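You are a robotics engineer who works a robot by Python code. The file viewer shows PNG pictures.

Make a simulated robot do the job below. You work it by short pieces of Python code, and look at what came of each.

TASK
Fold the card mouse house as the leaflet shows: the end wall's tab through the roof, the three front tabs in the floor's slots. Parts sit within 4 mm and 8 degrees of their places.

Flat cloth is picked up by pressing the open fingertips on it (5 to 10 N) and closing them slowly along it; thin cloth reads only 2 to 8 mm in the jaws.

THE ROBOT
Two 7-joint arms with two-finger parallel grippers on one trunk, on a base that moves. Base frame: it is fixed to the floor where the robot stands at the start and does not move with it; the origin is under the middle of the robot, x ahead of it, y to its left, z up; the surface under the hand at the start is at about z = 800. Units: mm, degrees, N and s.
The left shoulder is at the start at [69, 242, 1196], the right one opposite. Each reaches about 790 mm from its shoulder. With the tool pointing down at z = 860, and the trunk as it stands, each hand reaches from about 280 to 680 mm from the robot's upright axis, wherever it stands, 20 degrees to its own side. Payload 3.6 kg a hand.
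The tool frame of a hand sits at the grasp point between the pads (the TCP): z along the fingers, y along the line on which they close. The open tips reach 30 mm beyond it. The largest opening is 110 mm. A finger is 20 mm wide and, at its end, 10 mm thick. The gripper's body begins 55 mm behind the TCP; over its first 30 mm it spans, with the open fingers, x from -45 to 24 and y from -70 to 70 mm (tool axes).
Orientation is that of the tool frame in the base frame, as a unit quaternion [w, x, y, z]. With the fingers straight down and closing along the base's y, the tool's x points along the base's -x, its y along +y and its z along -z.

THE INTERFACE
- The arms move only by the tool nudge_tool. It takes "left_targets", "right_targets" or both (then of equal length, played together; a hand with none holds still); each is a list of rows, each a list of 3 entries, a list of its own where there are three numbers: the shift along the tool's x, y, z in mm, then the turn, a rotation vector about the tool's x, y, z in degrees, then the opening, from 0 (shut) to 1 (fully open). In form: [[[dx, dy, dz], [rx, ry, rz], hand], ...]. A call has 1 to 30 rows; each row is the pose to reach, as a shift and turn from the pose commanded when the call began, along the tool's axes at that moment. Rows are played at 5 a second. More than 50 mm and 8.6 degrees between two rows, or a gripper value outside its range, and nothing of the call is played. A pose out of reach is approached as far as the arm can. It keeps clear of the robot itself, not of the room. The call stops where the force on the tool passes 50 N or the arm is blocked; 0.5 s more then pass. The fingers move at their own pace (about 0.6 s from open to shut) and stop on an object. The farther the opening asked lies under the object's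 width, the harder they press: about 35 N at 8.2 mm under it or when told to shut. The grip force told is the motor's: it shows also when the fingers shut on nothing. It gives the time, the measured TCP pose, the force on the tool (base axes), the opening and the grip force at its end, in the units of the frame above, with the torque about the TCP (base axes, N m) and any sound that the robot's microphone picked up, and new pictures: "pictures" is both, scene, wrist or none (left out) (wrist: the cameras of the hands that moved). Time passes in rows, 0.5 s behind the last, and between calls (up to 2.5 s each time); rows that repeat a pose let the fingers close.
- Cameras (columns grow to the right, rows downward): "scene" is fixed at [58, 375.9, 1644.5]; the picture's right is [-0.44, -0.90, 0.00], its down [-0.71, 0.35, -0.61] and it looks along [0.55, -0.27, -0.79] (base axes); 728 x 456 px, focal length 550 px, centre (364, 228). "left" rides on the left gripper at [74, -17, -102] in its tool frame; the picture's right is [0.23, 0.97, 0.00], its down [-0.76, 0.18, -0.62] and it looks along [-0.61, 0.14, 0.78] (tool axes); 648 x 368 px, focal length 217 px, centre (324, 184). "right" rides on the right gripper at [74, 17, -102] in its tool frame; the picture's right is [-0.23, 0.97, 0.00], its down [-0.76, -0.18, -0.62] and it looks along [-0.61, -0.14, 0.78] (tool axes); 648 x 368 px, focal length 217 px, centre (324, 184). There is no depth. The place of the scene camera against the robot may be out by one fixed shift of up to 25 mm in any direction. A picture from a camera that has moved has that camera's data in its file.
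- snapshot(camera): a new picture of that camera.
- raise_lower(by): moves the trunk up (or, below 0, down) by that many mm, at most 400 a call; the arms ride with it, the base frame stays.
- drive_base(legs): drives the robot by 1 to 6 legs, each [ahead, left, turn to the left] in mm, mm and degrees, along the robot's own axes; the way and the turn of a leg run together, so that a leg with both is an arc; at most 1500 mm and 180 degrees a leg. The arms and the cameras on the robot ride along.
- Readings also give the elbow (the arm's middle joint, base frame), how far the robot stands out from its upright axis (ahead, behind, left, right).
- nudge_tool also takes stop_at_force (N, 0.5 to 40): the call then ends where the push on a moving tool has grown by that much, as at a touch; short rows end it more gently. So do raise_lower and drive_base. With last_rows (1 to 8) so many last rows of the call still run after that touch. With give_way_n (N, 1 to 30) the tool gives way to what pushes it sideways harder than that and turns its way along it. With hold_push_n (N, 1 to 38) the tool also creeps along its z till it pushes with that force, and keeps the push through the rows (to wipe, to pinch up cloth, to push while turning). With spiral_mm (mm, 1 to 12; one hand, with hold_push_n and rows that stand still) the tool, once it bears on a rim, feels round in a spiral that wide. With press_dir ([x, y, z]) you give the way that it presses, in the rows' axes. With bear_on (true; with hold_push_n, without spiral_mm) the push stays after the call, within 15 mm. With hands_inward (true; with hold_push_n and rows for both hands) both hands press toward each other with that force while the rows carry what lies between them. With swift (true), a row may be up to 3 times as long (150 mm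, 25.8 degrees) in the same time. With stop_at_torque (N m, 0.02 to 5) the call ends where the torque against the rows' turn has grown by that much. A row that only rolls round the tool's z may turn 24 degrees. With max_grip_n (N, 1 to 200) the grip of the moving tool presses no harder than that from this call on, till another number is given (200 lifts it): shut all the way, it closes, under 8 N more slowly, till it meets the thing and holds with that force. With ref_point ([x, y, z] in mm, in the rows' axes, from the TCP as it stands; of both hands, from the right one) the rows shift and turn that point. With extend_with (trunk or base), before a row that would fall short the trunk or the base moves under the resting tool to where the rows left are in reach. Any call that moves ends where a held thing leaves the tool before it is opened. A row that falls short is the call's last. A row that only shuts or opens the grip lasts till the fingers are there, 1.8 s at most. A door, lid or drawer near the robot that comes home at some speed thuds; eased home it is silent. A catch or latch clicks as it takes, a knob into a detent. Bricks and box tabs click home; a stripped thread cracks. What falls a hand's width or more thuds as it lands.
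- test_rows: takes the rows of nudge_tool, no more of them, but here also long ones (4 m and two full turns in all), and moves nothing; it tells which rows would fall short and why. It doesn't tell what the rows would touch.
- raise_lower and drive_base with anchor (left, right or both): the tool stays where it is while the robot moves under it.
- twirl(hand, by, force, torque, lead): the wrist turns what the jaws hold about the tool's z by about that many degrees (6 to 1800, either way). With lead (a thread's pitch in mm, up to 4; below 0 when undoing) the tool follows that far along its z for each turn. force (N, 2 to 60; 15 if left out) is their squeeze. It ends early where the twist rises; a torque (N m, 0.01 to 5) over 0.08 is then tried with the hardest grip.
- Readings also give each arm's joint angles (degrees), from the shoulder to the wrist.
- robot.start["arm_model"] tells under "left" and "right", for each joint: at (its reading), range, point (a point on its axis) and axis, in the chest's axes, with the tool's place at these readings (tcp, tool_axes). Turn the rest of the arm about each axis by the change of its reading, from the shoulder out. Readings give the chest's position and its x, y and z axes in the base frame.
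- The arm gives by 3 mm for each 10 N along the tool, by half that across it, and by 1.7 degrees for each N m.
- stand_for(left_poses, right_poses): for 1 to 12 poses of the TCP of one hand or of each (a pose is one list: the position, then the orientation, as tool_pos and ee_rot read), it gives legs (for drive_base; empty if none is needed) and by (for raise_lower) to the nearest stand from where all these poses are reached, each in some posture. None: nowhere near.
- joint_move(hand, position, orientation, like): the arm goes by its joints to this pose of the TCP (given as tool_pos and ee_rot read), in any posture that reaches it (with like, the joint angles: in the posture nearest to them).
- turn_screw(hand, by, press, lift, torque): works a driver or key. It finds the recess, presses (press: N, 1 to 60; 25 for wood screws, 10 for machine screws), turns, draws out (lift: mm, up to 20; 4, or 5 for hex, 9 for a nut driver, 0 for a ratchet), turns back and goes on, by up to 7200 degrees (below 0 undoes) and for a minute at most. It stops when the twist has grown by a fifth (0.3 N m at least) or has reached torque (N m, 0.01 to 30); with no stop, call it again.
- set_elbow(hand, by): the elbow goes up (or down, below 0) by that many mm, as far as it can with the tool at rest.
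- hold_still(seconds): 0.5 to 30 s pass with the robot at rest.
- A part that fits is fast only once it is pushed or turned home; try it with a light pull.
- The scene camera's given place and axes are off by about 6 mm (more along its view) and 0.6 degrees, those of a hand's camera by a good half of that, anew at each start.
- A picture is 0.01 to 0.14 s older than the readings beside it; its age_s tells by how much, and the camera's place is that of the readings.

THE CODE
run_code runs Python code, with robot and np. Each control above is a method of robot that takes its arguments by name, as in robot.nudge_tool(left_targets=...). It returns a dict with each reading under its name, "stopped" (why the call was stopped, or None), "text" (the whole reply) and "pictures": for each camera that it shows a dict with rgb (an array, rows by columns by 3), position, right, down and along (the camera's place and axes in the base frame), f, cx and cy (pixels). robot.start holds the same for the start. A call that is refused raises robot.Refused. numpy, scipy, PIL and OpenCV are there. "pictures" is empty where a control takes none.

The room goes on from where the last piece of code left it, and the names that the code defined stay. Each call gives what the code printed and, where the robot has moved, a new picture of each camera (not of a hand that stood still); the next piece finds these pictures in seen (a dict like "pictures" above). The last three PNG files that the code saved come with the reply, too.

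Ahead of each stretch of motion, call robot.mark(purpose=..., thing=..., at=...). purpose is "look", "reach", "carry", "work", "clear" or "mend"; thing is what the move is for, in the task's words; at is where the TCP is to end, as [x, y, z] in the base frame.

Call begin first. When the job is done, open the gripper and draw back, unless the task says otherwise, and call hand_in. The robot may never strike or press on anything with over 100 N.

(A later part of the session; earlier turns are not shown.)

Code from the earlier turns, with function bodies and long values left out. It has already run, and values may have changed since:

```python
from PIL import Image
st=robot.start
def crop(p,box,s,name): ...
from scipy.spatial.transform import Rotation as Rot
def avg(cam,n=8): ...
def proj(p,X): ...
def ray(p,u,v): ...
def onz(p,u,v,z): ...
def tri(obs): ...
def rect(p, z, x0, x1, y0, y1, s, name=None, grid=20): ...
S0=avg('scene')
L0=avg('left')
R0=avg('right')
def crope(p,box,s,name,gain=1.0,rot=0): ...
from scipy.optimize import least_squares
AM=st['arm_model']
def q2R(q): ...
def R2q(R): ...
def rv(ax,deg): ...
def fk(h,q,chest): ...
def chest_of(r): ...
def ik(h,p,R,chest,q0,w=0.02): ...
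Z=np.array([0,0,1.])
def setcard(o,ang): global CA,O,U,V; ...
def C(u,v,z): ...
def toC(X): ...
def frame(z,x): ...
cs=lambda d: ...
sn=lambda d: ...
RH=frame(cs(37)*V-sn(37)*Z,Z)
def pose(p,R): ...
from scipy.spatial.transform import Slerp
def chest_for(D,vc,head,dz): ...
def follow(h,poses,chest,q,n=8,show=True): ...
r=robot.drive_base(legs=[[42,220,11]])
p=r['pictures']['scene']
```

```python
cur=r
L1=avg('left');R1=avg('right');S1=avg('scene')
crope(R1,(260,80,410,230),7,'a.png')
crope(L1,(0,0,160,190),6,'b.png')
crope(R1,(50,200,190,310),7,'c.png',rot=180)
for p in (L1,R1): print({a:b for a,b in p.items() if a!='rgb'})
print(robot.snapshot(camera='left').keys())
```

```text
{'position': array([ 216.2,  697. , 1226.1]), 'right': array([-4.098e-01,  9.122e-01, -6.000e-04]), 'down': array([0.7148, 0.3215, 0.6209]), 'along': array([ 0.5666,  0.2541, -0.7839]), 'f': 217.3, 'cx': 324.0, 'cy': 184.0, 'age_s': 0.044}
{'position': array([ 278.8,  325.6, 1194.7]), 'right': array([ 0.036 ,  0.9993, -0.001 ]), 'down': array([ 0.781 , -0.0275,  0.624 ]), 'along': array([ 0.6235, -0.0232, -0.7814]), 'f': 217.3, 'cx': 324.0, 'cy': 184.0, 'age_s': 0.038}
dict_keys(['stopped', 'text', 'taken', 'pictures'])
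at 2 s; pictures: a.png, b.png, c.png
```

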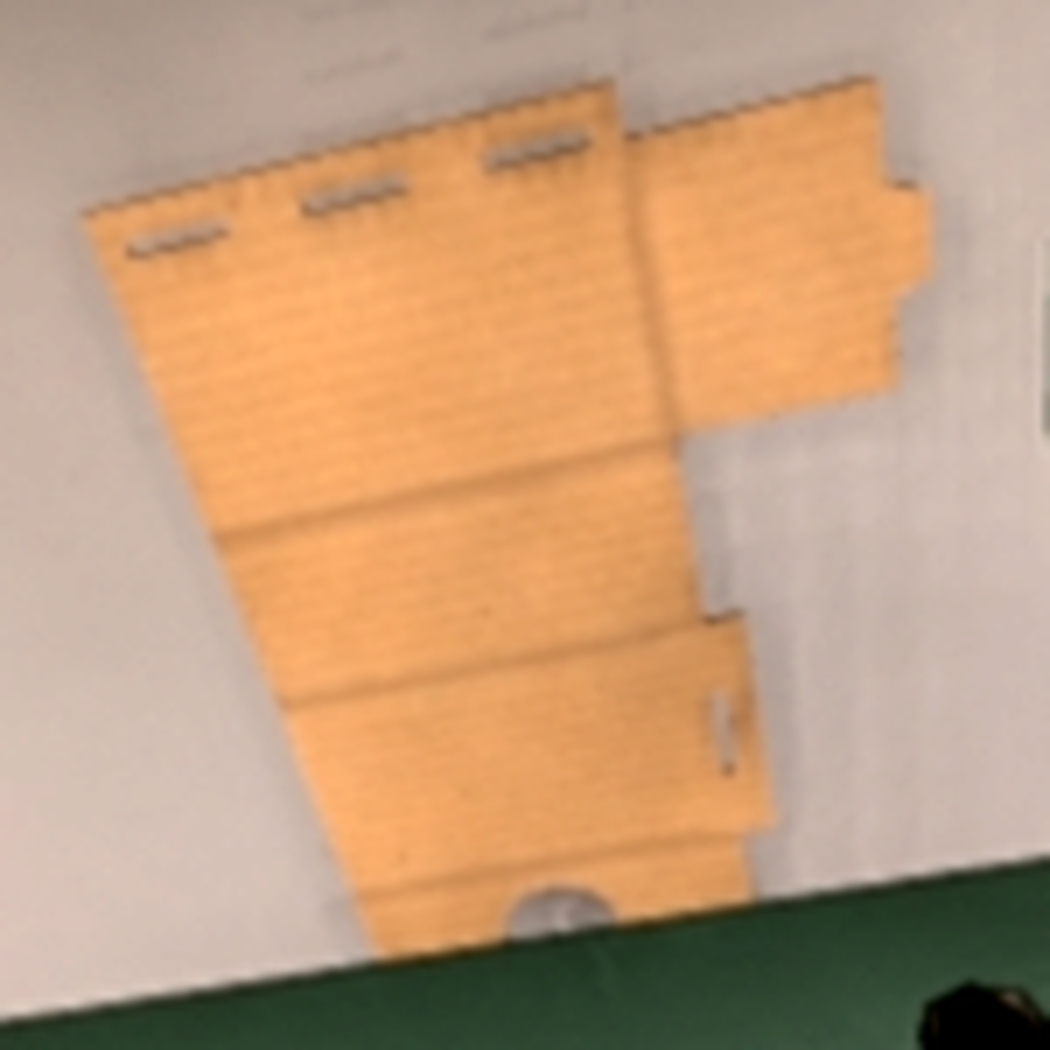

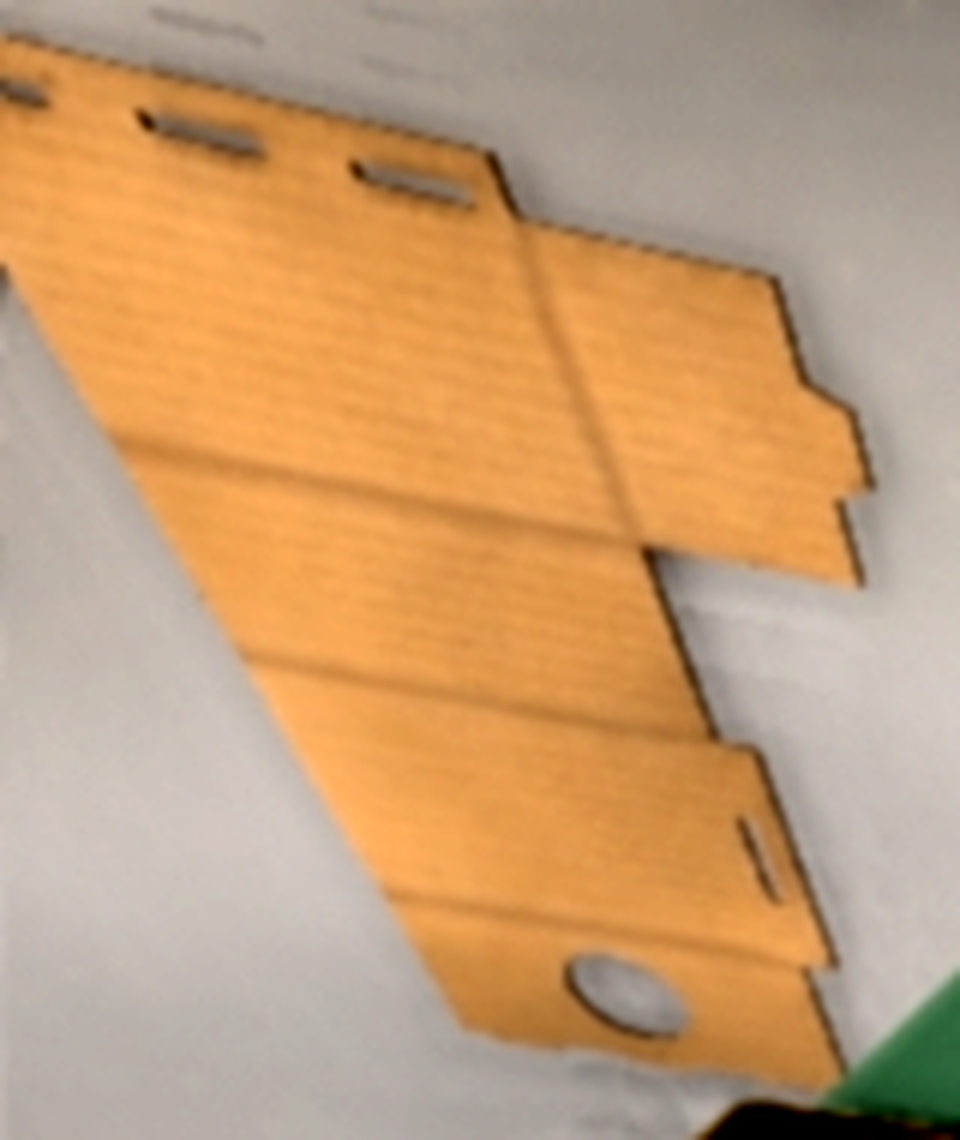

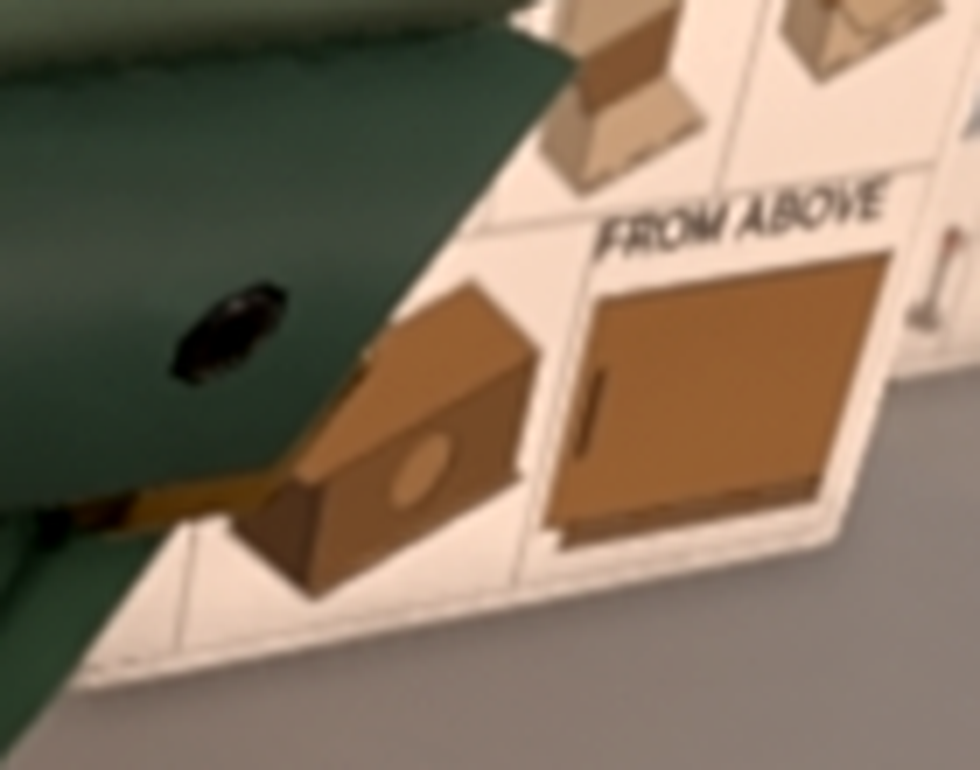

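```python
def pts(o,s,d): return {k:(o[0]+v[0]/s,o[1]+v[1]/s) for k,v in d.items()}
OBS=[('scene',S0,{**pts((200,320),7,dict(A=(1051,195),B=(542,546),Cc=(505,493),D=(260,664),E=(76,370),F=(309,215),T1=(141,580),T2=(96,503))),**pts((175,210),8,dict(M=(618,115),K=(750,290),J=(965,550),N=(421,346))),**pts((170,210),5,dict(I=(728,472)))}),
('right',R0,pts((430,20),6,dict(A=(88,406),B=(662,161),Cc=(658,218),D=(953,96),E=(875,420),F=(616,515),G=(633,687),H=(602,897),T1=(973,205),T2=(950,293)))),
('right',R1,pts((260,80),7,dict(A=(80,217),B=(616,83),Cc=(625,141),D=(879,79),E=(898,386),F=(679,434),G=(746,614),H=(776,827),I=(218,545),J=(283,708),K=(358,895),T1=(932,188),T2=(935,273)))),
('left',L1,pts((0,0),6,dict(B=(485,154),Cc=(513,220),D=(772,279),E=(858,588),F=(643,548),G=(752,750),H=(832,970),I=(112,440),J=(243,657),K=(385,893),M=(465,1028),N=(628,995),T1=(850,413),T2=(870,490)))),
('left',L0,pts((170,55),6,dict(A=(135,99),B=(615,113),Cc=(622,166),D=(829,172),E=(832,436),F=(652,432),G=(702,598),H=(715,785),K=(357,778),M=(385,890),N=(532,835),T1=(865,276),T2=(865,348))))]
def corr(p,e):
    B=np.stack([p['right'],p['down'],p['along']],1);u_,_,vt=np.linalg.svd(B);B=u_@vt
    q=dict(p);q['position']=p['position']+B@e[:3];B2=B@Rot.from_rotvec(np.radians(e[3:6])).as_matrix()
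    q['right'],q['down'],q['along']=B2.T;return q
names='ox oy oz ang W Dp H lip eh eg ov tab tw a0 a1 a2 a3'.split()
x0=np.r_[488,378,803,11,140,90,66,11,63,2,13,10,12,0,0,0,0,np.zeros(18)]
def model(x):
    ox,oy,oz,ang,W,Dp,H,lip,eh,eg,ov,tab,tw,a0,a1,a2,a3=x[:17]
    e=lambda u,s:(u,s*cs(a0),s*sn(a0))
    c2=np.array([H*cs(a1),0,H*sn(a1)]);c3=c2+Dp*np.array([cs(a1+a2),0,sn(a1+a2)]);d3=np.array([cs(a1+a2+a3),0,sn(a1+a2+a3)]);y=np.array([0,1.,0])
    P=dict(A=(-Dp-lip,-W,0),B=(-Dp-lip,0,0),Cc=(-Dp+eg,0,0),D=e(-Dp+eg,eh),E=e(-eg,eh),F=(-eg,0,0),G=c2+ov*y,H=c3+ov*y,I=(0,-W,0),J=c2-W*y,K=c3-W*y,M=c3+d3*(H-1)-W*y,N=c3+d3*H/2-W/2*y,T1=e(-Dp/2-tw,eh+tab),T2=e(-Dp/2+tw,eh+tab))
    R=rv(Z,ang);return {k:np.array([ox,oy,oz])+R@np.array(v,float) for k,v in P.items()}
ci=dict(scene=17,left=23,right=29)
def res(x):
    M=model(x);out=[]
    for c,p,d in OBS:
        q=corr(p,x[ci[c]:ci[c]+6])
        for k,uv in d.items(): out+=list((proj(q,M[k])-uv)/0.4)
    out+=list(x[17:23]/[12,12,12,.5,.5,.5])+list(x[23:29]/[2,2,3,.3,.3,.3])+list(x[29:35]/[2,2,3,.3,.3,.3])
    return np.array(out)
s=least_squares(res,x0);cov=np.linalg.inv(s.jac.T@s.jac);sd=np.sqrt(np.diag(cov))
for n,a,b in zip(names,s.x,sd):print(n,round(a,1),'+-',round(b,1))
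print(s.x[17:].reshape(3,6).round(2));print(np.sqrt(np.mean(s.fun**2)));X=s.x
```

```text
ox 490.3 +- 2.4
oy 380.7 +- 1.7
oz 804.8 +- 2.2
ang 12.0 +- 0.1
W 139.9 +- 0.4
Dp 89.6 +- 0.6
H 64.1 +- 0.5
lip 12.1 +- 0.4
eh 62.6 +- 0.3
eg 2.4 +- 0.3
ov 11.0 +- 0.4
tab 11.2 +- 0.3
tw 11.1 +- 0.2
a0 -0.1 +- 0.3
a1 -0.3 +- 0.5
a2 0.5 +- 0.8
a3 0.1 +- 1.0
[[ 3.41  0.95  3.48 -0.16 -0.33 -0.94]
 [ 0.52 -1.56  0.5  -0.38  0.2  -0.3 ]
 [-1.69  1.86 -0.17 -0.03 -0.09 -0.24]]
0.7402648664225102
at 2 s; pictures: none, as the robot has not moved
```

```python
setcard([490.3,380.7,801],12.0)   # z=0: table (to be felt)
CE={c:X[i:i+6].copy() for c,i in ci.items()}
def meas(h,r=None):
    r=r or cur; return np.array(r[h+'_tool_pos'],float),q2R(r[h+'_ee_rot'])
CMD={h:[*meas(h),110.] for h in ('left','right')}
def path(h,wps,step=35,astep=7.5,ease=True,nmin=1):
    # wps: list of (p,R,open mm); returns evenly timed absolute rows
    W=[tuple(CMD[h])]+list(wps)
    d=[max(np.linalg.norm(b[0]-a[0])/step,np.degrees(Rot.from_matrix(b[1]@a[1].T).magnitude())/astep,1e-3) for a,b in zip(W,W[1:])]
    T=np.r_[0,np.cumsum(d)];n=max(nmin,int(np.ceil(T[-1]*(1.12 if ease else 1)-1e-6)))
    return sample(W,T,n,ease)
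def sample(W,T,n,ease):
    t=np.arange(1,n+1)/n
    if ease and n>3:
        w=np.ones(n);w[0]=.6;w[-1]=.5;t=np.cumsum(w)/w.sum()
    t=np.minimum(t*T[-1],T[-1]);sl=Slerp(T,Rot.from_matrix([w[1] for w in W]))
    return [(np.array([np.interp(a,T,[w[0][i] for w in W]) for i in range(3)]),sl(a).as_matrix(),float(np.interp(a,T,[w[2] for w in W]))) for a in t]
def torows(h,A):
    p0,Rz,_=CMD[h]
    return [[[float(a) for a in Rz.T@(p-p0)],[float(a) for a in np.degrees(Rot.from_matrix(Rz.T@R).as_rotvec())],float(np.clip(o/110,0,1))] for p,R,o in A]
def show(r):
    print('t',r['time'],'stopped:',r['stopped'])
    for h in ('left','right'):
        p,R=meas(h,r);F=np.array(r[h+'_contact_force']);M=np.array(r[h+'_moment']);B=np.stack([U,V,Z])
        print(' ',h,'tcp',toC(p).round(1),'tip',toC(p+30*R[:,2]).round(1),'err',(B@(p-CMD[h][0])).round(1),(B@np.degrees(Rot.from_matrix(R@CMD[h][1].T).as_rotvec())).round(1),'F',(B@F).round(1),'M',(B@M).round(2),'w',r[h+'_grip_width'],r[h+'_grip_force'],'q',np.round(r[h+'_joint angles']))
    std=('time','left_','right_','trunk','robot x','stands','chest')
    for l in r['text'].split('\n'):
        if not l.startswith(std) or 'mean' in l or 'sound' in l: print('  >',l)
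def play(left=None,right=None,test=False,**kw):
    global cur
    A={h:a for h,a in (('left',left),('right',right)) if a is not None}
    args={h+'_targets':torows(h,a) for h,a in A.items()}
    if test:
        t=robot.test_rows(**args);print(t['text']);return t
    r=robot.nudge_tool(**args,**kw);cur=r
    for h,a in A.items():
        if r['stopped'] or 'hold_push_n' in kw or 'give_way_n' in kw:
            p,R=meas(h,r);f=R.T@np.array(r[h+'_contact_force'])
            CMD[h]=[p-R@(f*[.15,.15,.3]),R,a[-1][2]]
        else: CMD[h]=list(a[-1])
    show(r);return r
def mark(purpose,thing,at): robot.mark(purpose=purpose,thing=thing,at=[float(a) for a in at])
RH=frame(cs(32)*V-sn(32)*Z,Z)
def rhold(v,z,u=-45): return C(u,v,z)-30*RH[:,2]+10*RH[:,0]
RL=frame(-Z,V)
ar=path('right',[(rhold(-105,22),RH,36)]);al=path('left',[(C(-45,50,30+28),RL,101)])
n=max(len(ar),len(al));print(n)
ar=path('right',[(rhold(-105,22),RH,36)],nmin=n);al=path('left',[(C(-45,50,30+28),RL,101)],nmin=n)
play(al,ar,test=True)
ch=chest_of(cur)
follow('left',[a[:2] for a in al[3::4]]+[al[-1][:2]],ch,cur['left_joint angles'],n=3)
follow('right',[a[:2] for a in ar[3::4]]+[ar[-1][:2]],ch,cur['right_joint angles'],n=3)
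crope(R1,(160,90,520,250),3,'a.png');crope(L0,(120,100,500,260),3,'b.png')
```

```text
16
every row is in reach
   left [  57.   72.  -32.  123.  150. -147.   83.] err 0.0 max 0.0 elbow [-314.  476.  341.]
   left [  52.   52.  -37.  124.  140. -154.   76.] err 0.0 max 0.0 elbow [-257.  419.  265.]
   left [  46.   32.  -41.  115.  126. -161.   58.] err 0.0 max 0.0 elbow [-232.  332.  193.]
   left [  38.   11.  -37.  101.  101. -161.   26.] err 0.0 max 0.0 elbow [-246.  227.  138.]
   left [  38.   11.  -37.  101.  101. -161.   26.] err 0.0 max 0.0 elbow [-246.  227.  138.]
   right [ 111.   19. -100.  110.  133.  -81.  129.] err 0.0 max 0.0 elbow [-132. -377.  458.]
   right [  97.   31. -100.  108.  125.  -66.  129.] err 0.0 max 0.0 elbow [-149. -437.  384.]
   right [ 81.  39. -97. 102. 126. -50. 122.] err 0.0 max 0.0 elbow [-184. -476.  316.]
   right [ 65.  42. -89.  92. 135. -40. 112.] err 0.0 max 0.0 elbow [-222. -487.  257.]
   right [ 65.  42. -89.  92. 135. -40. 112.] err 0.0 max 0.0 elbow [-222. -487.  257.]
at 2 s; pictures: scene, a.png, b.png
```

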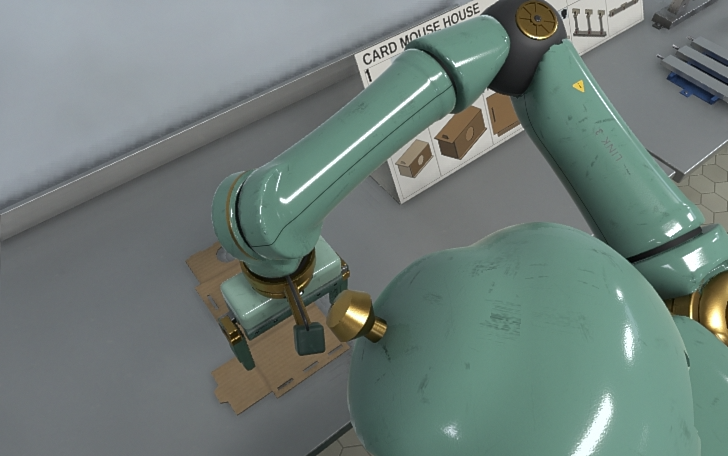

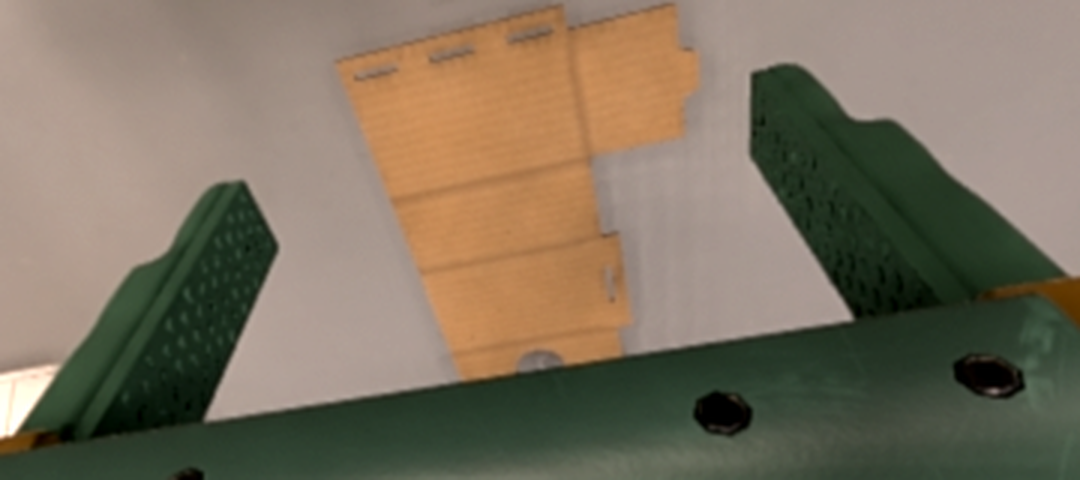

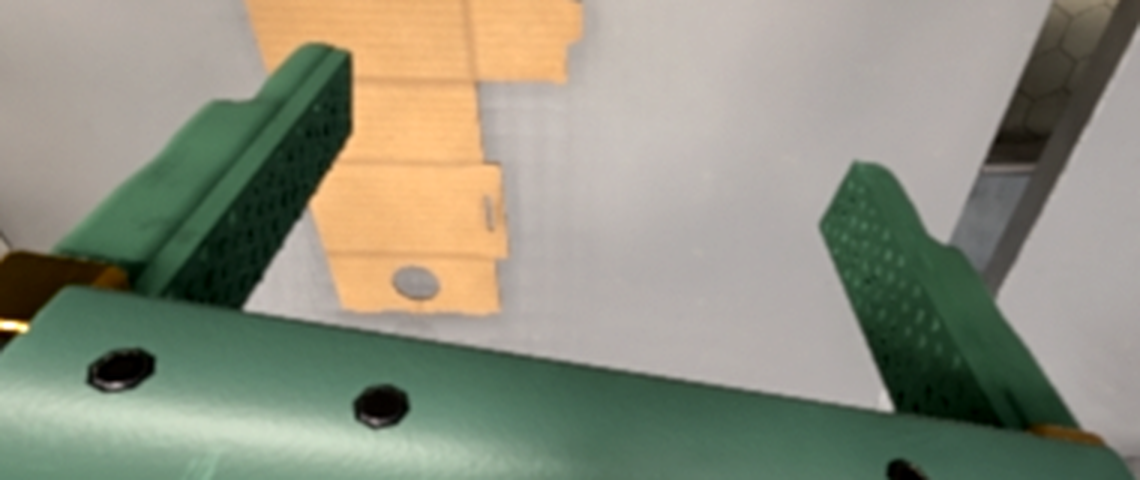

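```python
mark('reach','floor and end wall of the card',al[-1][0])
r=play(al,ar)
print(r['text'])
L2=avg('left');R2=avg('right');S2=avg('scene')
def big(p,name,s=2): Image.fromarray(p['rgb']).resize((p['rgb'].shape[1]*s,p['rgb'].shape[0]*s),Image.LANCZOS).save(name)
big(L2,'a.png');big(R2,'b.png')
```

```text
t 6.6 stopped: None
  left tcp [-43.6  49.9  58.3] tip [-43.7  49.9  28.3] err [ 1.4 -0.1  0.3] [0.2 0.1 0. ] F [ 0.3 -0.1 -0.4] M [-0.   -0.02  0.  ] w 100.9 0.1 q [  49.   22.  -53.  101.   99. -137.   20.]
  right tcp [ -44.  -126.2   47.9] tip [ -44.3 -100.8   32. ] err [ 1.  -1.1  1.5] [-0.   0.3  0.4] F [-0.2 -1.   0.1] M [ 0.    0.   -0.02] w 36.2 0.0 q [ 65.  42. -90.  93. 135. -40. 113.]
  > left joints allow a turn about the tool's z of: [200.0, -150.0]
  > right joints allow a turn about the tool's z of: [80.0, -310.0]
time: 6.6
left_tool_pos: [437.3, 420.4, 859.3]
left_ee_rot: [-0.002, 0.629, 0.777, 0.0]
left_contact_force: [0.3, 0.0, -0.4]
left_moment: [0.0, -0.02, 0.0]
left_grip_width: 100.9
left_grip_force: 0.1
left_joint angles: [48.8, 22.3, -53.3, 101.4, 98.7, -137.2, 20.0]
left_elbow: [226.5, 609.0, 984.3]
right_tool_pos: [473.5, 248.1, 848.9]
right_ee_rot: [-0.379, 0.549, 0.681, 0.302]
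right_contact_force: [0.0, -1.0, 0.1]
right_moment: [0.0, 0.0, -0.02]
right_grip_width: 36.2
right_grip_force: 0.0
right_joint angles: [64.9, 41.6, -89.6, 92.6, 135.1, -39.8, 112.9]
right_elbow: [377.9, -141.2, 1057.4]
left joints allow a turn about the tool's z of: [200.0, -150.0]
right joints allow a turn about the tool's z of: [80.0, -310.0]
trunk travel left (down, up): [-312.0, 451.0]
robot x, y, heading: [18.1, 221.5, 11.2]
stands out: [513.0, 316.0, 410.0, 493.0]
chest position: [67.0, 233.0, 1198.9]
chest axes: [[0.9723, 0.1891, -0.1371], [-0.1909, 0.9816, 0.0001], [0.1346, 0.0261, 0.9906]]
at 7 s; pictures: scene, right, left, a.png, b.png
```

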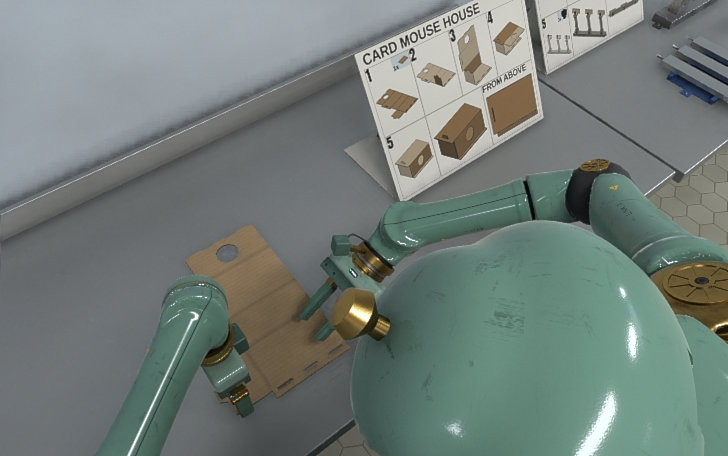

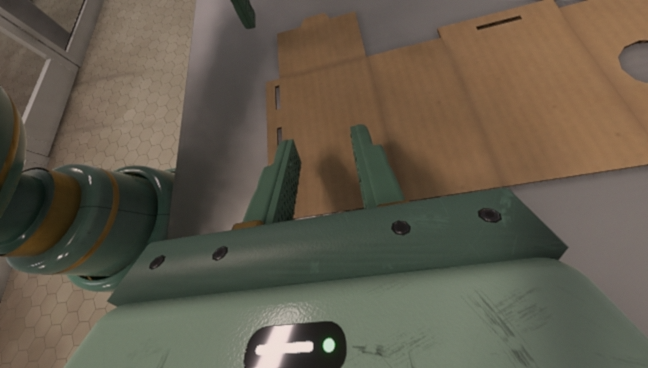

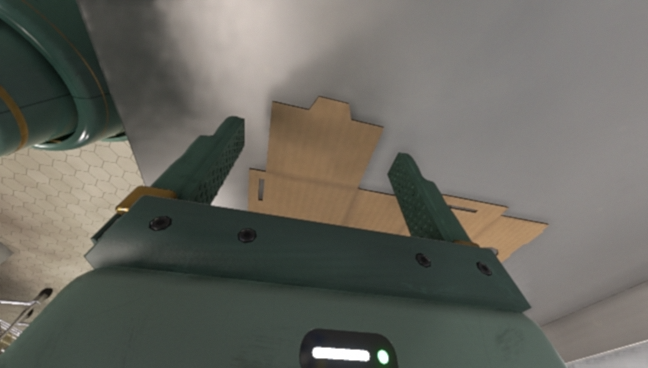

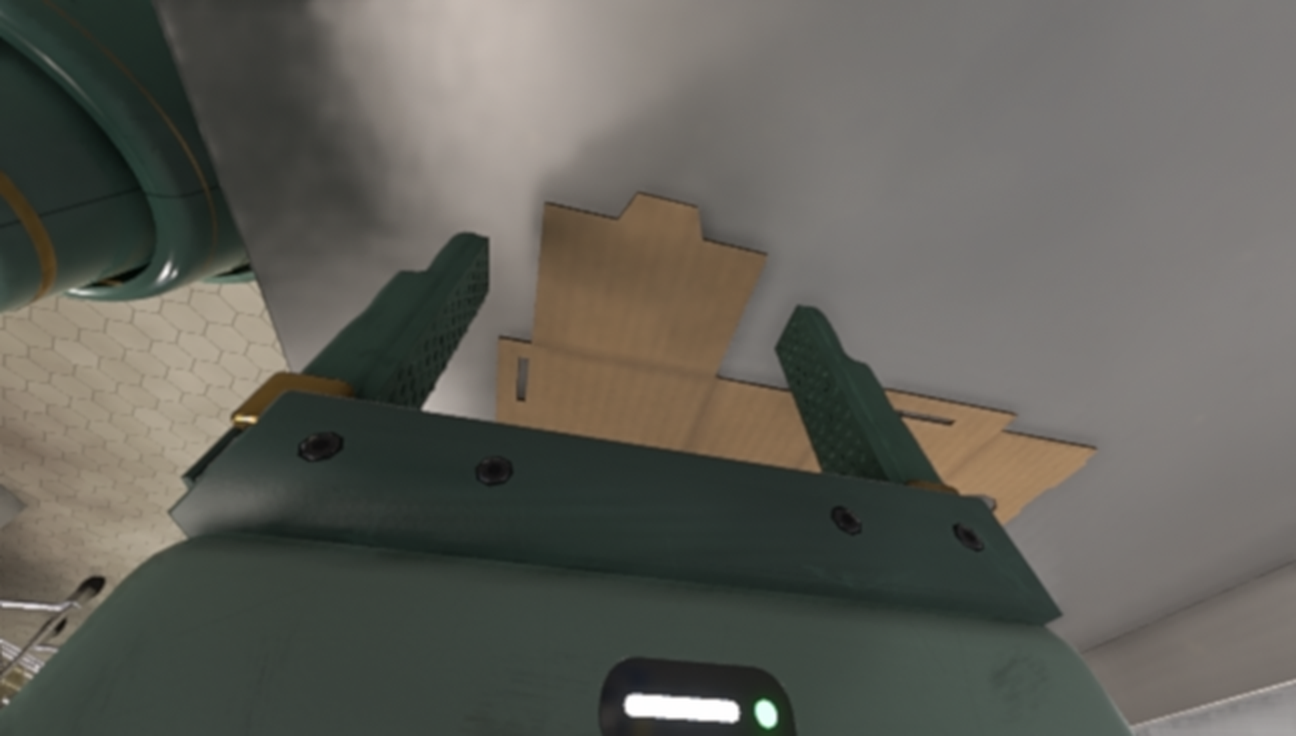

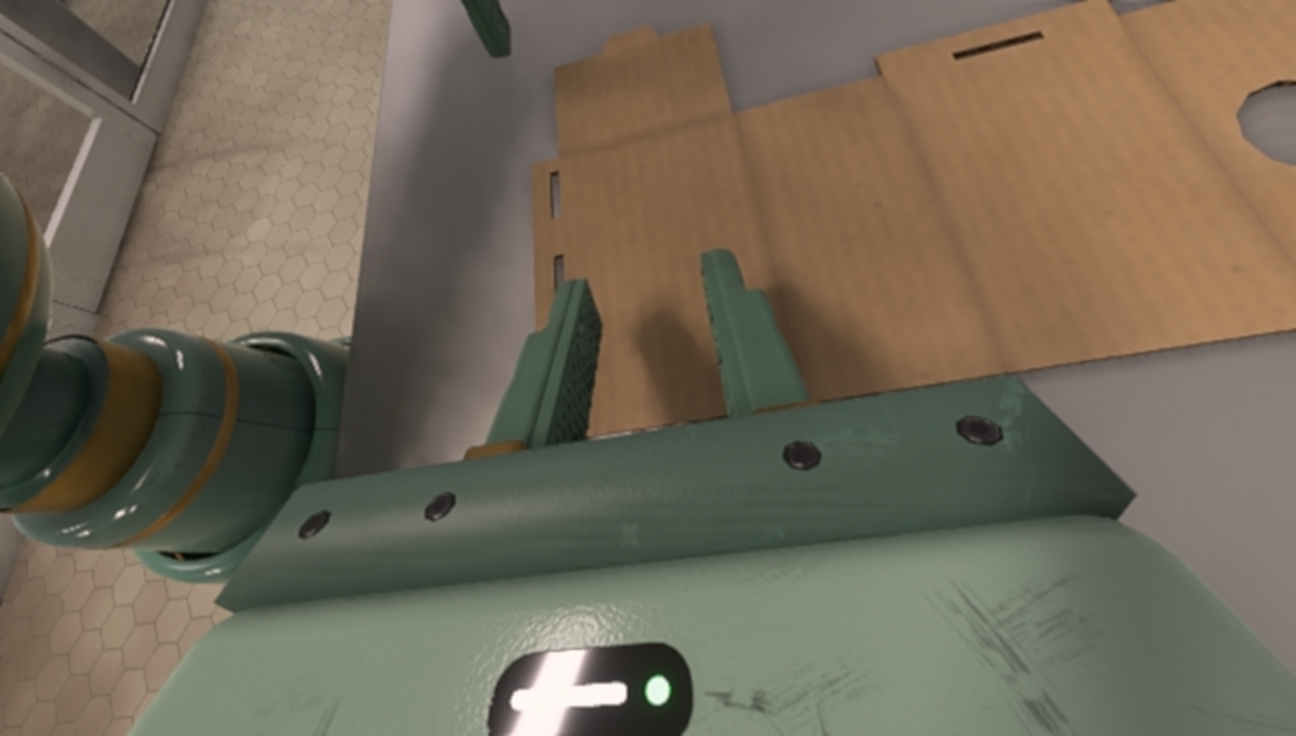

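```python
OBS+=[('left',L2,pts((0,0),2,dict(B=(499,338),Cc=(532,344),D=(545,204),E=(767,255),F=(718,377),H=(1017,415),T1=(638,193),T2=(698,208)))),
('right',R2,pts((0,0),2,dict(B=(532,165),Cc=(559,157),D=(555,69),E=(711,25),F=(733,113),G=(876,59),T1=(608,37),T2=(650,26))))]
FO=[('left',L0,meas('left',st),pts((120,100),3,{(1,-1):(351,53),(-1,-1):(352,132),(1,1):(855,161),(-1,1):(820,226)})),
    ('right',R0,meas('right',st),pts((160,90),3,{(1,-1):(243,180),(-1,-1):(279,246),(1,1):(751,73),(-1,1):(750,155)}))]
for c,p,(tp,tR),d in FO: print(c,tR.T@(p['position']-tp))
print(meas('left')[1].T@(L2['position']-meas('left')[0]),meas('right')[1].T@(R2['position']-meas('right')[0]))
def res2(x):
    M=model(x);out=[]
    for j,(c,p,d) in enumerate(OBS):
        q=corr(p,x[ci[c]:ci[c]+6]+x[37+6*j:43+6*j])
        for k,uv in d.items(): out+=list((proj(q,M[k])-uv)/0.4)
        out+=list(x[37+6*j:43+6*j]/[.8,.8,.8,.1,.1,.1])
    for c,p,(tp,tR),d in FO:
        p=dict(p);p['position']=tp+tR@np.array([74,-17 if c=='left' else 17,-102])
        q=corr(p,x[ci[c]:ci[c]+6])
        for (a,b),uv in d.items(): out+=list((proj(q,tp+tR@np.array([a*x[35],b*55,x[36]]))-uv)/0.6)
    out+=list(x[17:23]/[12,12,12,.5,.5,.5])+list(x[23:29]/[2,2,3,.3,.3,.3])+list(x[29:35]/[2,2,3,.3,.3,.3])+list(x[13:17]/.1)+[(x[35]-10)/.5,(x[36]-30)/.5]
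    return np.array(out)
s=least_squares(res2,np.r_[X[:35],10,30,np.zeros(6*len(OBS))]);sd=np.sqrt(np.diag(np.linalg.inv(s.jac.T@s.jac)))
for n,a,b in zip(names,s.x,sd):print(n,round(a,1),'+-',round(b,1))
print(s.x[17:35].reshape(3,6).round(2),s.x[35:37]);print(s.x[37:].reshape(-1,6).round(2));print(np.sqrt(np.mean(s.fun**2)));X=s.x
```

```text
left [  71.9962558   -16.8        -101.94419626]
right [  74.3   16.3 -100.4]
[  73.79036317  -17.84457971 -102.12640833] [  74.27359958   16.73197758 -100.34133411]
ox 493.8 +- 0.6
oy 382.2 +- 0.5
oz 801.3 +- 0.8
ang 12.0 +- 0.1
W 139.9 +- 0.4
Dp 89.6 +- 0.5
H 63.6 +- 0.4
lip 12.1 +- 0.3
eh 62.3 +- 0.2
eg 2.4 +- 0.2
ov 10.9 +- 0.3
tab 11.2 +- 0.2
tw 11.1 +- 0.1
a0 -0.0 +- 0.1
a1 -0.0 +- 0.1
a2 0.0 +- 0.1
a3 0.0 +- 0.1
[[-0.48  0.01  9.   -0.24 -0.26 -0.92]
 [ 0.49  0.41  5.57 -0.27  0.17 -0.12]
 [ 0.05  2.55  6.3   0.01 -0.   -0.27]] [ 9.3407165  29.63414641]
[[-0.    0.    0.04 -0.01 -0.01 -0.04]
 [ 0.38 -0.25 -0.22  0.05  0.02  0.02]
 [-0.28 -0.09 -0.22  0.01 -0.08  0.06]
 [-0.14 -0.01  0.02 -0.05  0.01 -0.07]
 [-0.03 -0.11  0.17  0.02  0.06 -0.06]
 [ 0.5  -0.33 -0.37  0.02 -0.04  0.11]
 [ 0.03  0.61 -0.27 -0.04  0.05 -0.08]]
0.7260156345080917
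at 7 s; pictures: none, as the robot has not moved
```

```python
setcard([493.5,382.0,800],12.0)
CE={c:X[i:i+6].copy() for c,i in ci.items()}
mark('work','hold down the floor of the card',rhold(-107,0))
ar=[(rhold(-107,z),RH,36) for z in (18,13,9,7,5,3.5,2,0.5,-1,-2.5,-4,-5.5)]
r=play(right=ar,stop_at_force=8)
p,R=meas('right');print('corner',toC(p+30*R[:,2]-10*R[:,0]))
```

```text
t 9.4 stopped: stopped in row 11 (right hand): the force on the tool changed by as much as was asked; the commanded pose now lies on the row's line, as far along as the tool got
  left tcp [-47.2  49.3  59.4] tip [-47.3  49.4  29.4] err [ 1.2 -0.1  0.4] [0.2 0.1 0. ] F [-0.5  0.4  0.5] M [ 0.02  0.05 -0.01] w 100.9 0.0 q [  49.   22.  -53.  101.   99. -137.   20.]
  right tcp [ -43.3 -127.4   26.2] tip [ -43.4 -101.8   10.4] err [-0.1 -0.1  0.5] [0. 0. 0.] F [-0.5  0.3  2.6] M [0.06 0.01 0.02] w 36.2 0.2 q [ 61.  40. -87.  88. 137. -42. 108.]
  > right joints allow a turn about the tool's z of: [80.0, -300.0]
  > stopped in row 11 (right hand): the force on the tool changed by as much as was asked; the commanded pose now lies on the row's line, as far along as the tool got
corner [ -43.38112408 -107.10063343    1.93153056]
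at 9 s; pictures: scene, right
```

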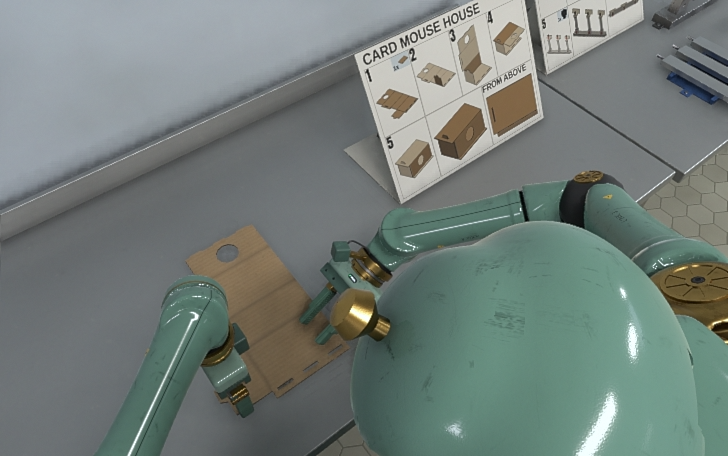

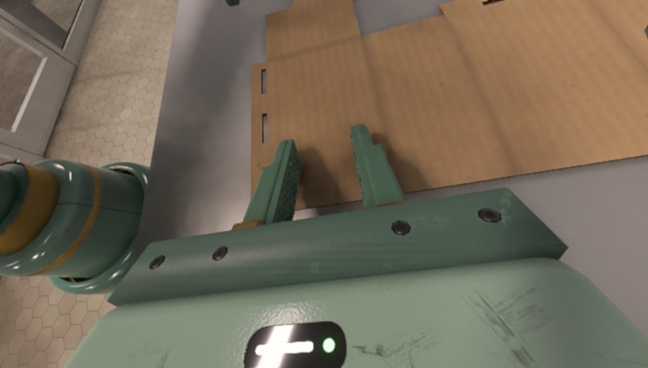

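```python
mark('reach','end wall',C(-45,51,30))
p0,R0c,_=CMD['right']
ar=[(p0-Z*d,R0c,36) for d in (1.2,2.4,3.2)]
al=[(C(-46,51,30+z),RL,101) for z in (19,10,4)]
r=play(al,ar)
al=[(C(-46,51,30+z),RL,101) for z in (2.5,1.5,.5,-.5,-1.3,-2,-2.7,-3.4)]
r=play(al,stop_at_force=3)
```

```text
t 10.5 stopped: None
  left tcp [-45.   50.3  34.2] tip [-45.1  50.4   4.2] err [ 1.  -0.7  0.2] [0.2 0.1 0. ] F [-0.5 -0.3  0. ] M [ 0.    0.01 -0.03] w 100.9 0.0 q [  46.   21.  -52.   98.   92. -133.   14.]
  right tcp [ -43.7 -127.4   26. ] tip [ -43.8 -101.9   10.2] err [-0.5 -0.1  3.5] [-0.  -0.2  0.1] F [0.4 0.1 8.5] M [ 0.17  0.04 -0.04] w 36.2 0.1 q [ 61.  40. -87.  88. 137. -41. 108.]
  > left joints allow a turn about the tool's z of: [180.0, -160.0]
  > right joints allow a turn about the tool's z of: [80.0, -300.0]
t 12.2 stopped: stopped in row 6 (left hand): the force on the tool changed by as much as was asked; the commanded pose now lies on the row's line, as far along as the tool got
  left tcp [-44.8  50.6  29.8] tip [-44.7  50.7  -0.2] err [-0.1  0.1  0.4] [0. 0. 0.] F [-0.4  0.8  1.2] M [-0.02 -0.06  0.02] w 100.8 0.1 q [  45.   21.  -52.   98.   91. -132.   13.]
  right tcp [ -43.6 -127.7   26.1] tip [ -43.6 -102.2   10.4] err [-0.4 -0.4  3.6] [ 0.2 -0.1 -0.1] F [0.2 0.6 1.2] M [0.05 0.01 0.01] w 36.2 0.0 q [ 61.  40. -87.  88. 137. -41. 108.]
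  > left joints allow a turn about the tool's z of: [180.0, -160.0]
  > stopped in row 6 (left hand): the force on the tool changed by as much as was asked; the commanded pose now lies on the row's line, as far along as the tool got
at 12 s; pictures: scene, left
```

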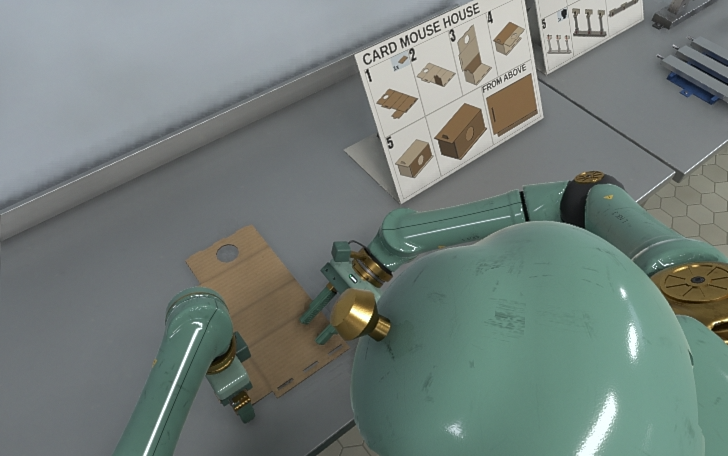

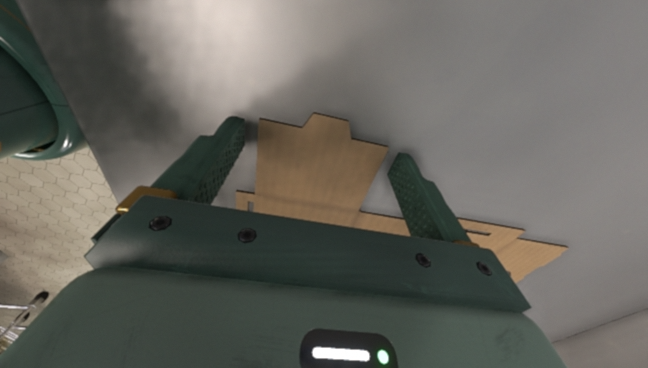

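```python
CMD['right']=[*meas('right'),36]
mark('work','hold down the floor of the card',CMD['right'][0])
r=play(right=[tuple(CMD['right'])]*4,hold_push_n=15,press_dir=[float(a) for a in CMD['right'][1].T@(-Z)],bear_on=True)
mark('reach','end wall',CMD['left'][0])
p0,Rc,_=CMD['left']
r=play([(p0+0.2*Z,Rc,88),(p0+0.2*Z,Rc,80),(p0+0.2*Z,Rc,80)],max_grip_n=8)
L3=avg('left',4);crope(L3,(200,80,460,240),4,'a.png')
```

```text
t 13.1 stopped: None
  left tcp [-45.3  50.6  29.8] tip [-45.3  50.7  -0.2] err [-0.6  0.1  0.4] [0. 0. 0.] F [-0.4  0.5  1.4] M [ 0.02 -0.06  0.04] w 100.9 0.1 q [  45.   21.  -52.   98.   91. -132.   13.]
  right tcp [ -44.  -126.9   26.4] tip [ -44.1 -101.2   11. ] err [ 0.  -0.9  2.5] [0. 0. 0.] F [ 0.1 -0.  13.4] M [0.31 0.09 0.02] w 36.2 0.0 q [ 60.  40. -86.  87. 138. -42. 107.]
  > left_mean force: [0.39, 0.0, 0.55]
  > right_mean force: [0.0, -0.49, 10.48]
  > right joints allow a turn about the tool's z of: [80.0, -300.0]
t 15.4 stopped: None
  left tcp [-46.3  50.7  28.8] tip [-46.2  50.8  -1.2] err [-1.6  0.2 -0.8] [-0.  -0.2 -0.1] F [-1.   1.7  0.3] M [ 0.05  0.04 -0.04] w 84.1 9.6 q [  45.   21.  -52.   98.   91. -132.   13.]
  right tcp [ -44.2 -126.8   26.3] tip [ -44.2 -101.    10.9] err [-0.2 -0.8  2.4] [0. 0. 0.] F [-0.   0.3 14.4] M [0.27 0.08 0.  ] w 36.2 0.1 q [ 60.  40. -86.  87. 138. -42. 107.]
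  > left_mean force: [0.42, 0.37, 0.07]
  > right_mean force: [0.07, -0.08, 14.79]
  > left joints allow a turn about the tool's z of: [180.0, -160.0]
at 15 s; pictures: scene, left, a.png
```

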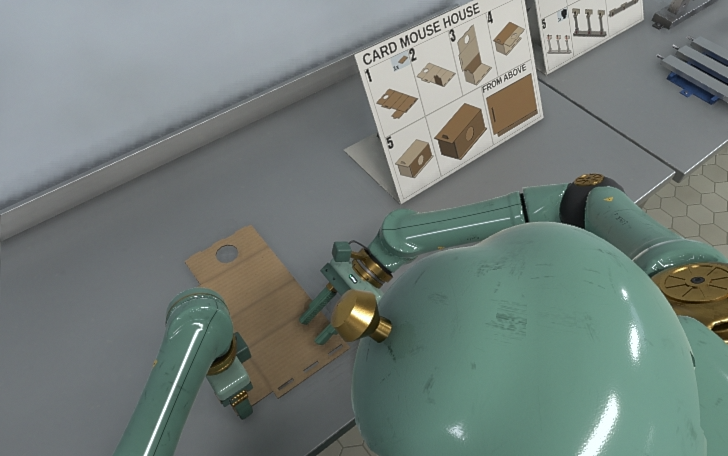

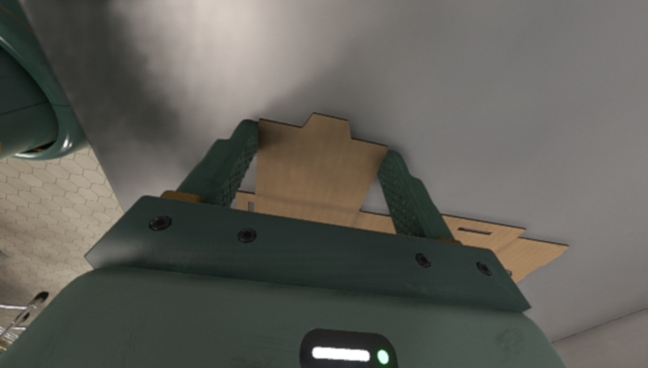

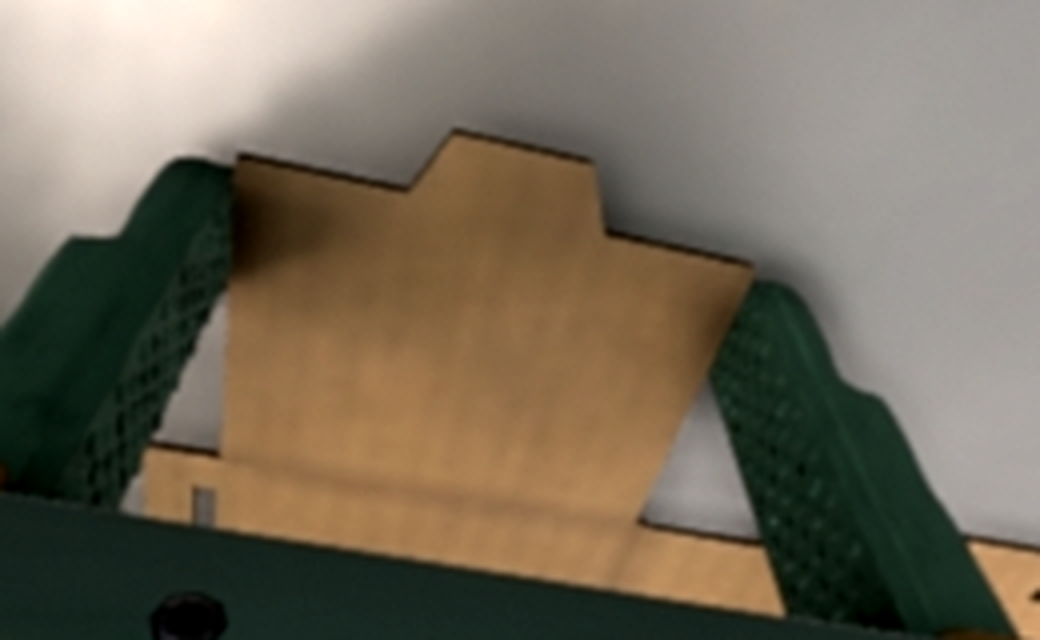

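```python
pg=CMD['left'][0].copy();Rg=CMD['left'][1].copy()
def ew(a):
    rad=54-2.5*min(a,60)/60
    return (pg+V*(rad*cs(a)-54)+Z*rad*sn(a),Rg,80)
mark('work','fold the end wall up',ew(105)[0])
r=play([ew(a) for a in (4,10,18,26,34,42,50,58)])
L3=avg('left',4);R3=avg('right',4);crope(L3,(200,60,460,240),4,'a.png');crope(R3,(200,0,460,150),4,'b.png')
```

```text
t 17.4 stopped: None
  left tcp [-45.1  25.7  74.3] tip [-45.1  26.2  44.3] err [-0.4  1.9  0.9] [ 0.6 -0.1 -0.1] F [-0.9  5.3  4.5] M [0.16 0.02 0.04] w 84.5 6.8 q [  54.   19.  -57.  100.  102. -138.   25.]
  right tcp [ -44.1 -126.4   26.3] tip [ -44.  -100.6   10.9] err [-0.1 -0.4  2.4] [-0.  -0.1 -0.2] F [ 0.3  0.5 14. ] M [0.32 0.06 0.  ] w 36.2 0.1 q [ 60.  40. -86.  87. 138. -42. 107.]
  > left joints allow a turn about the tool's z of: [200.0, -150.0]
at 17 s; pictures: scene, left, a.png, b.png
```

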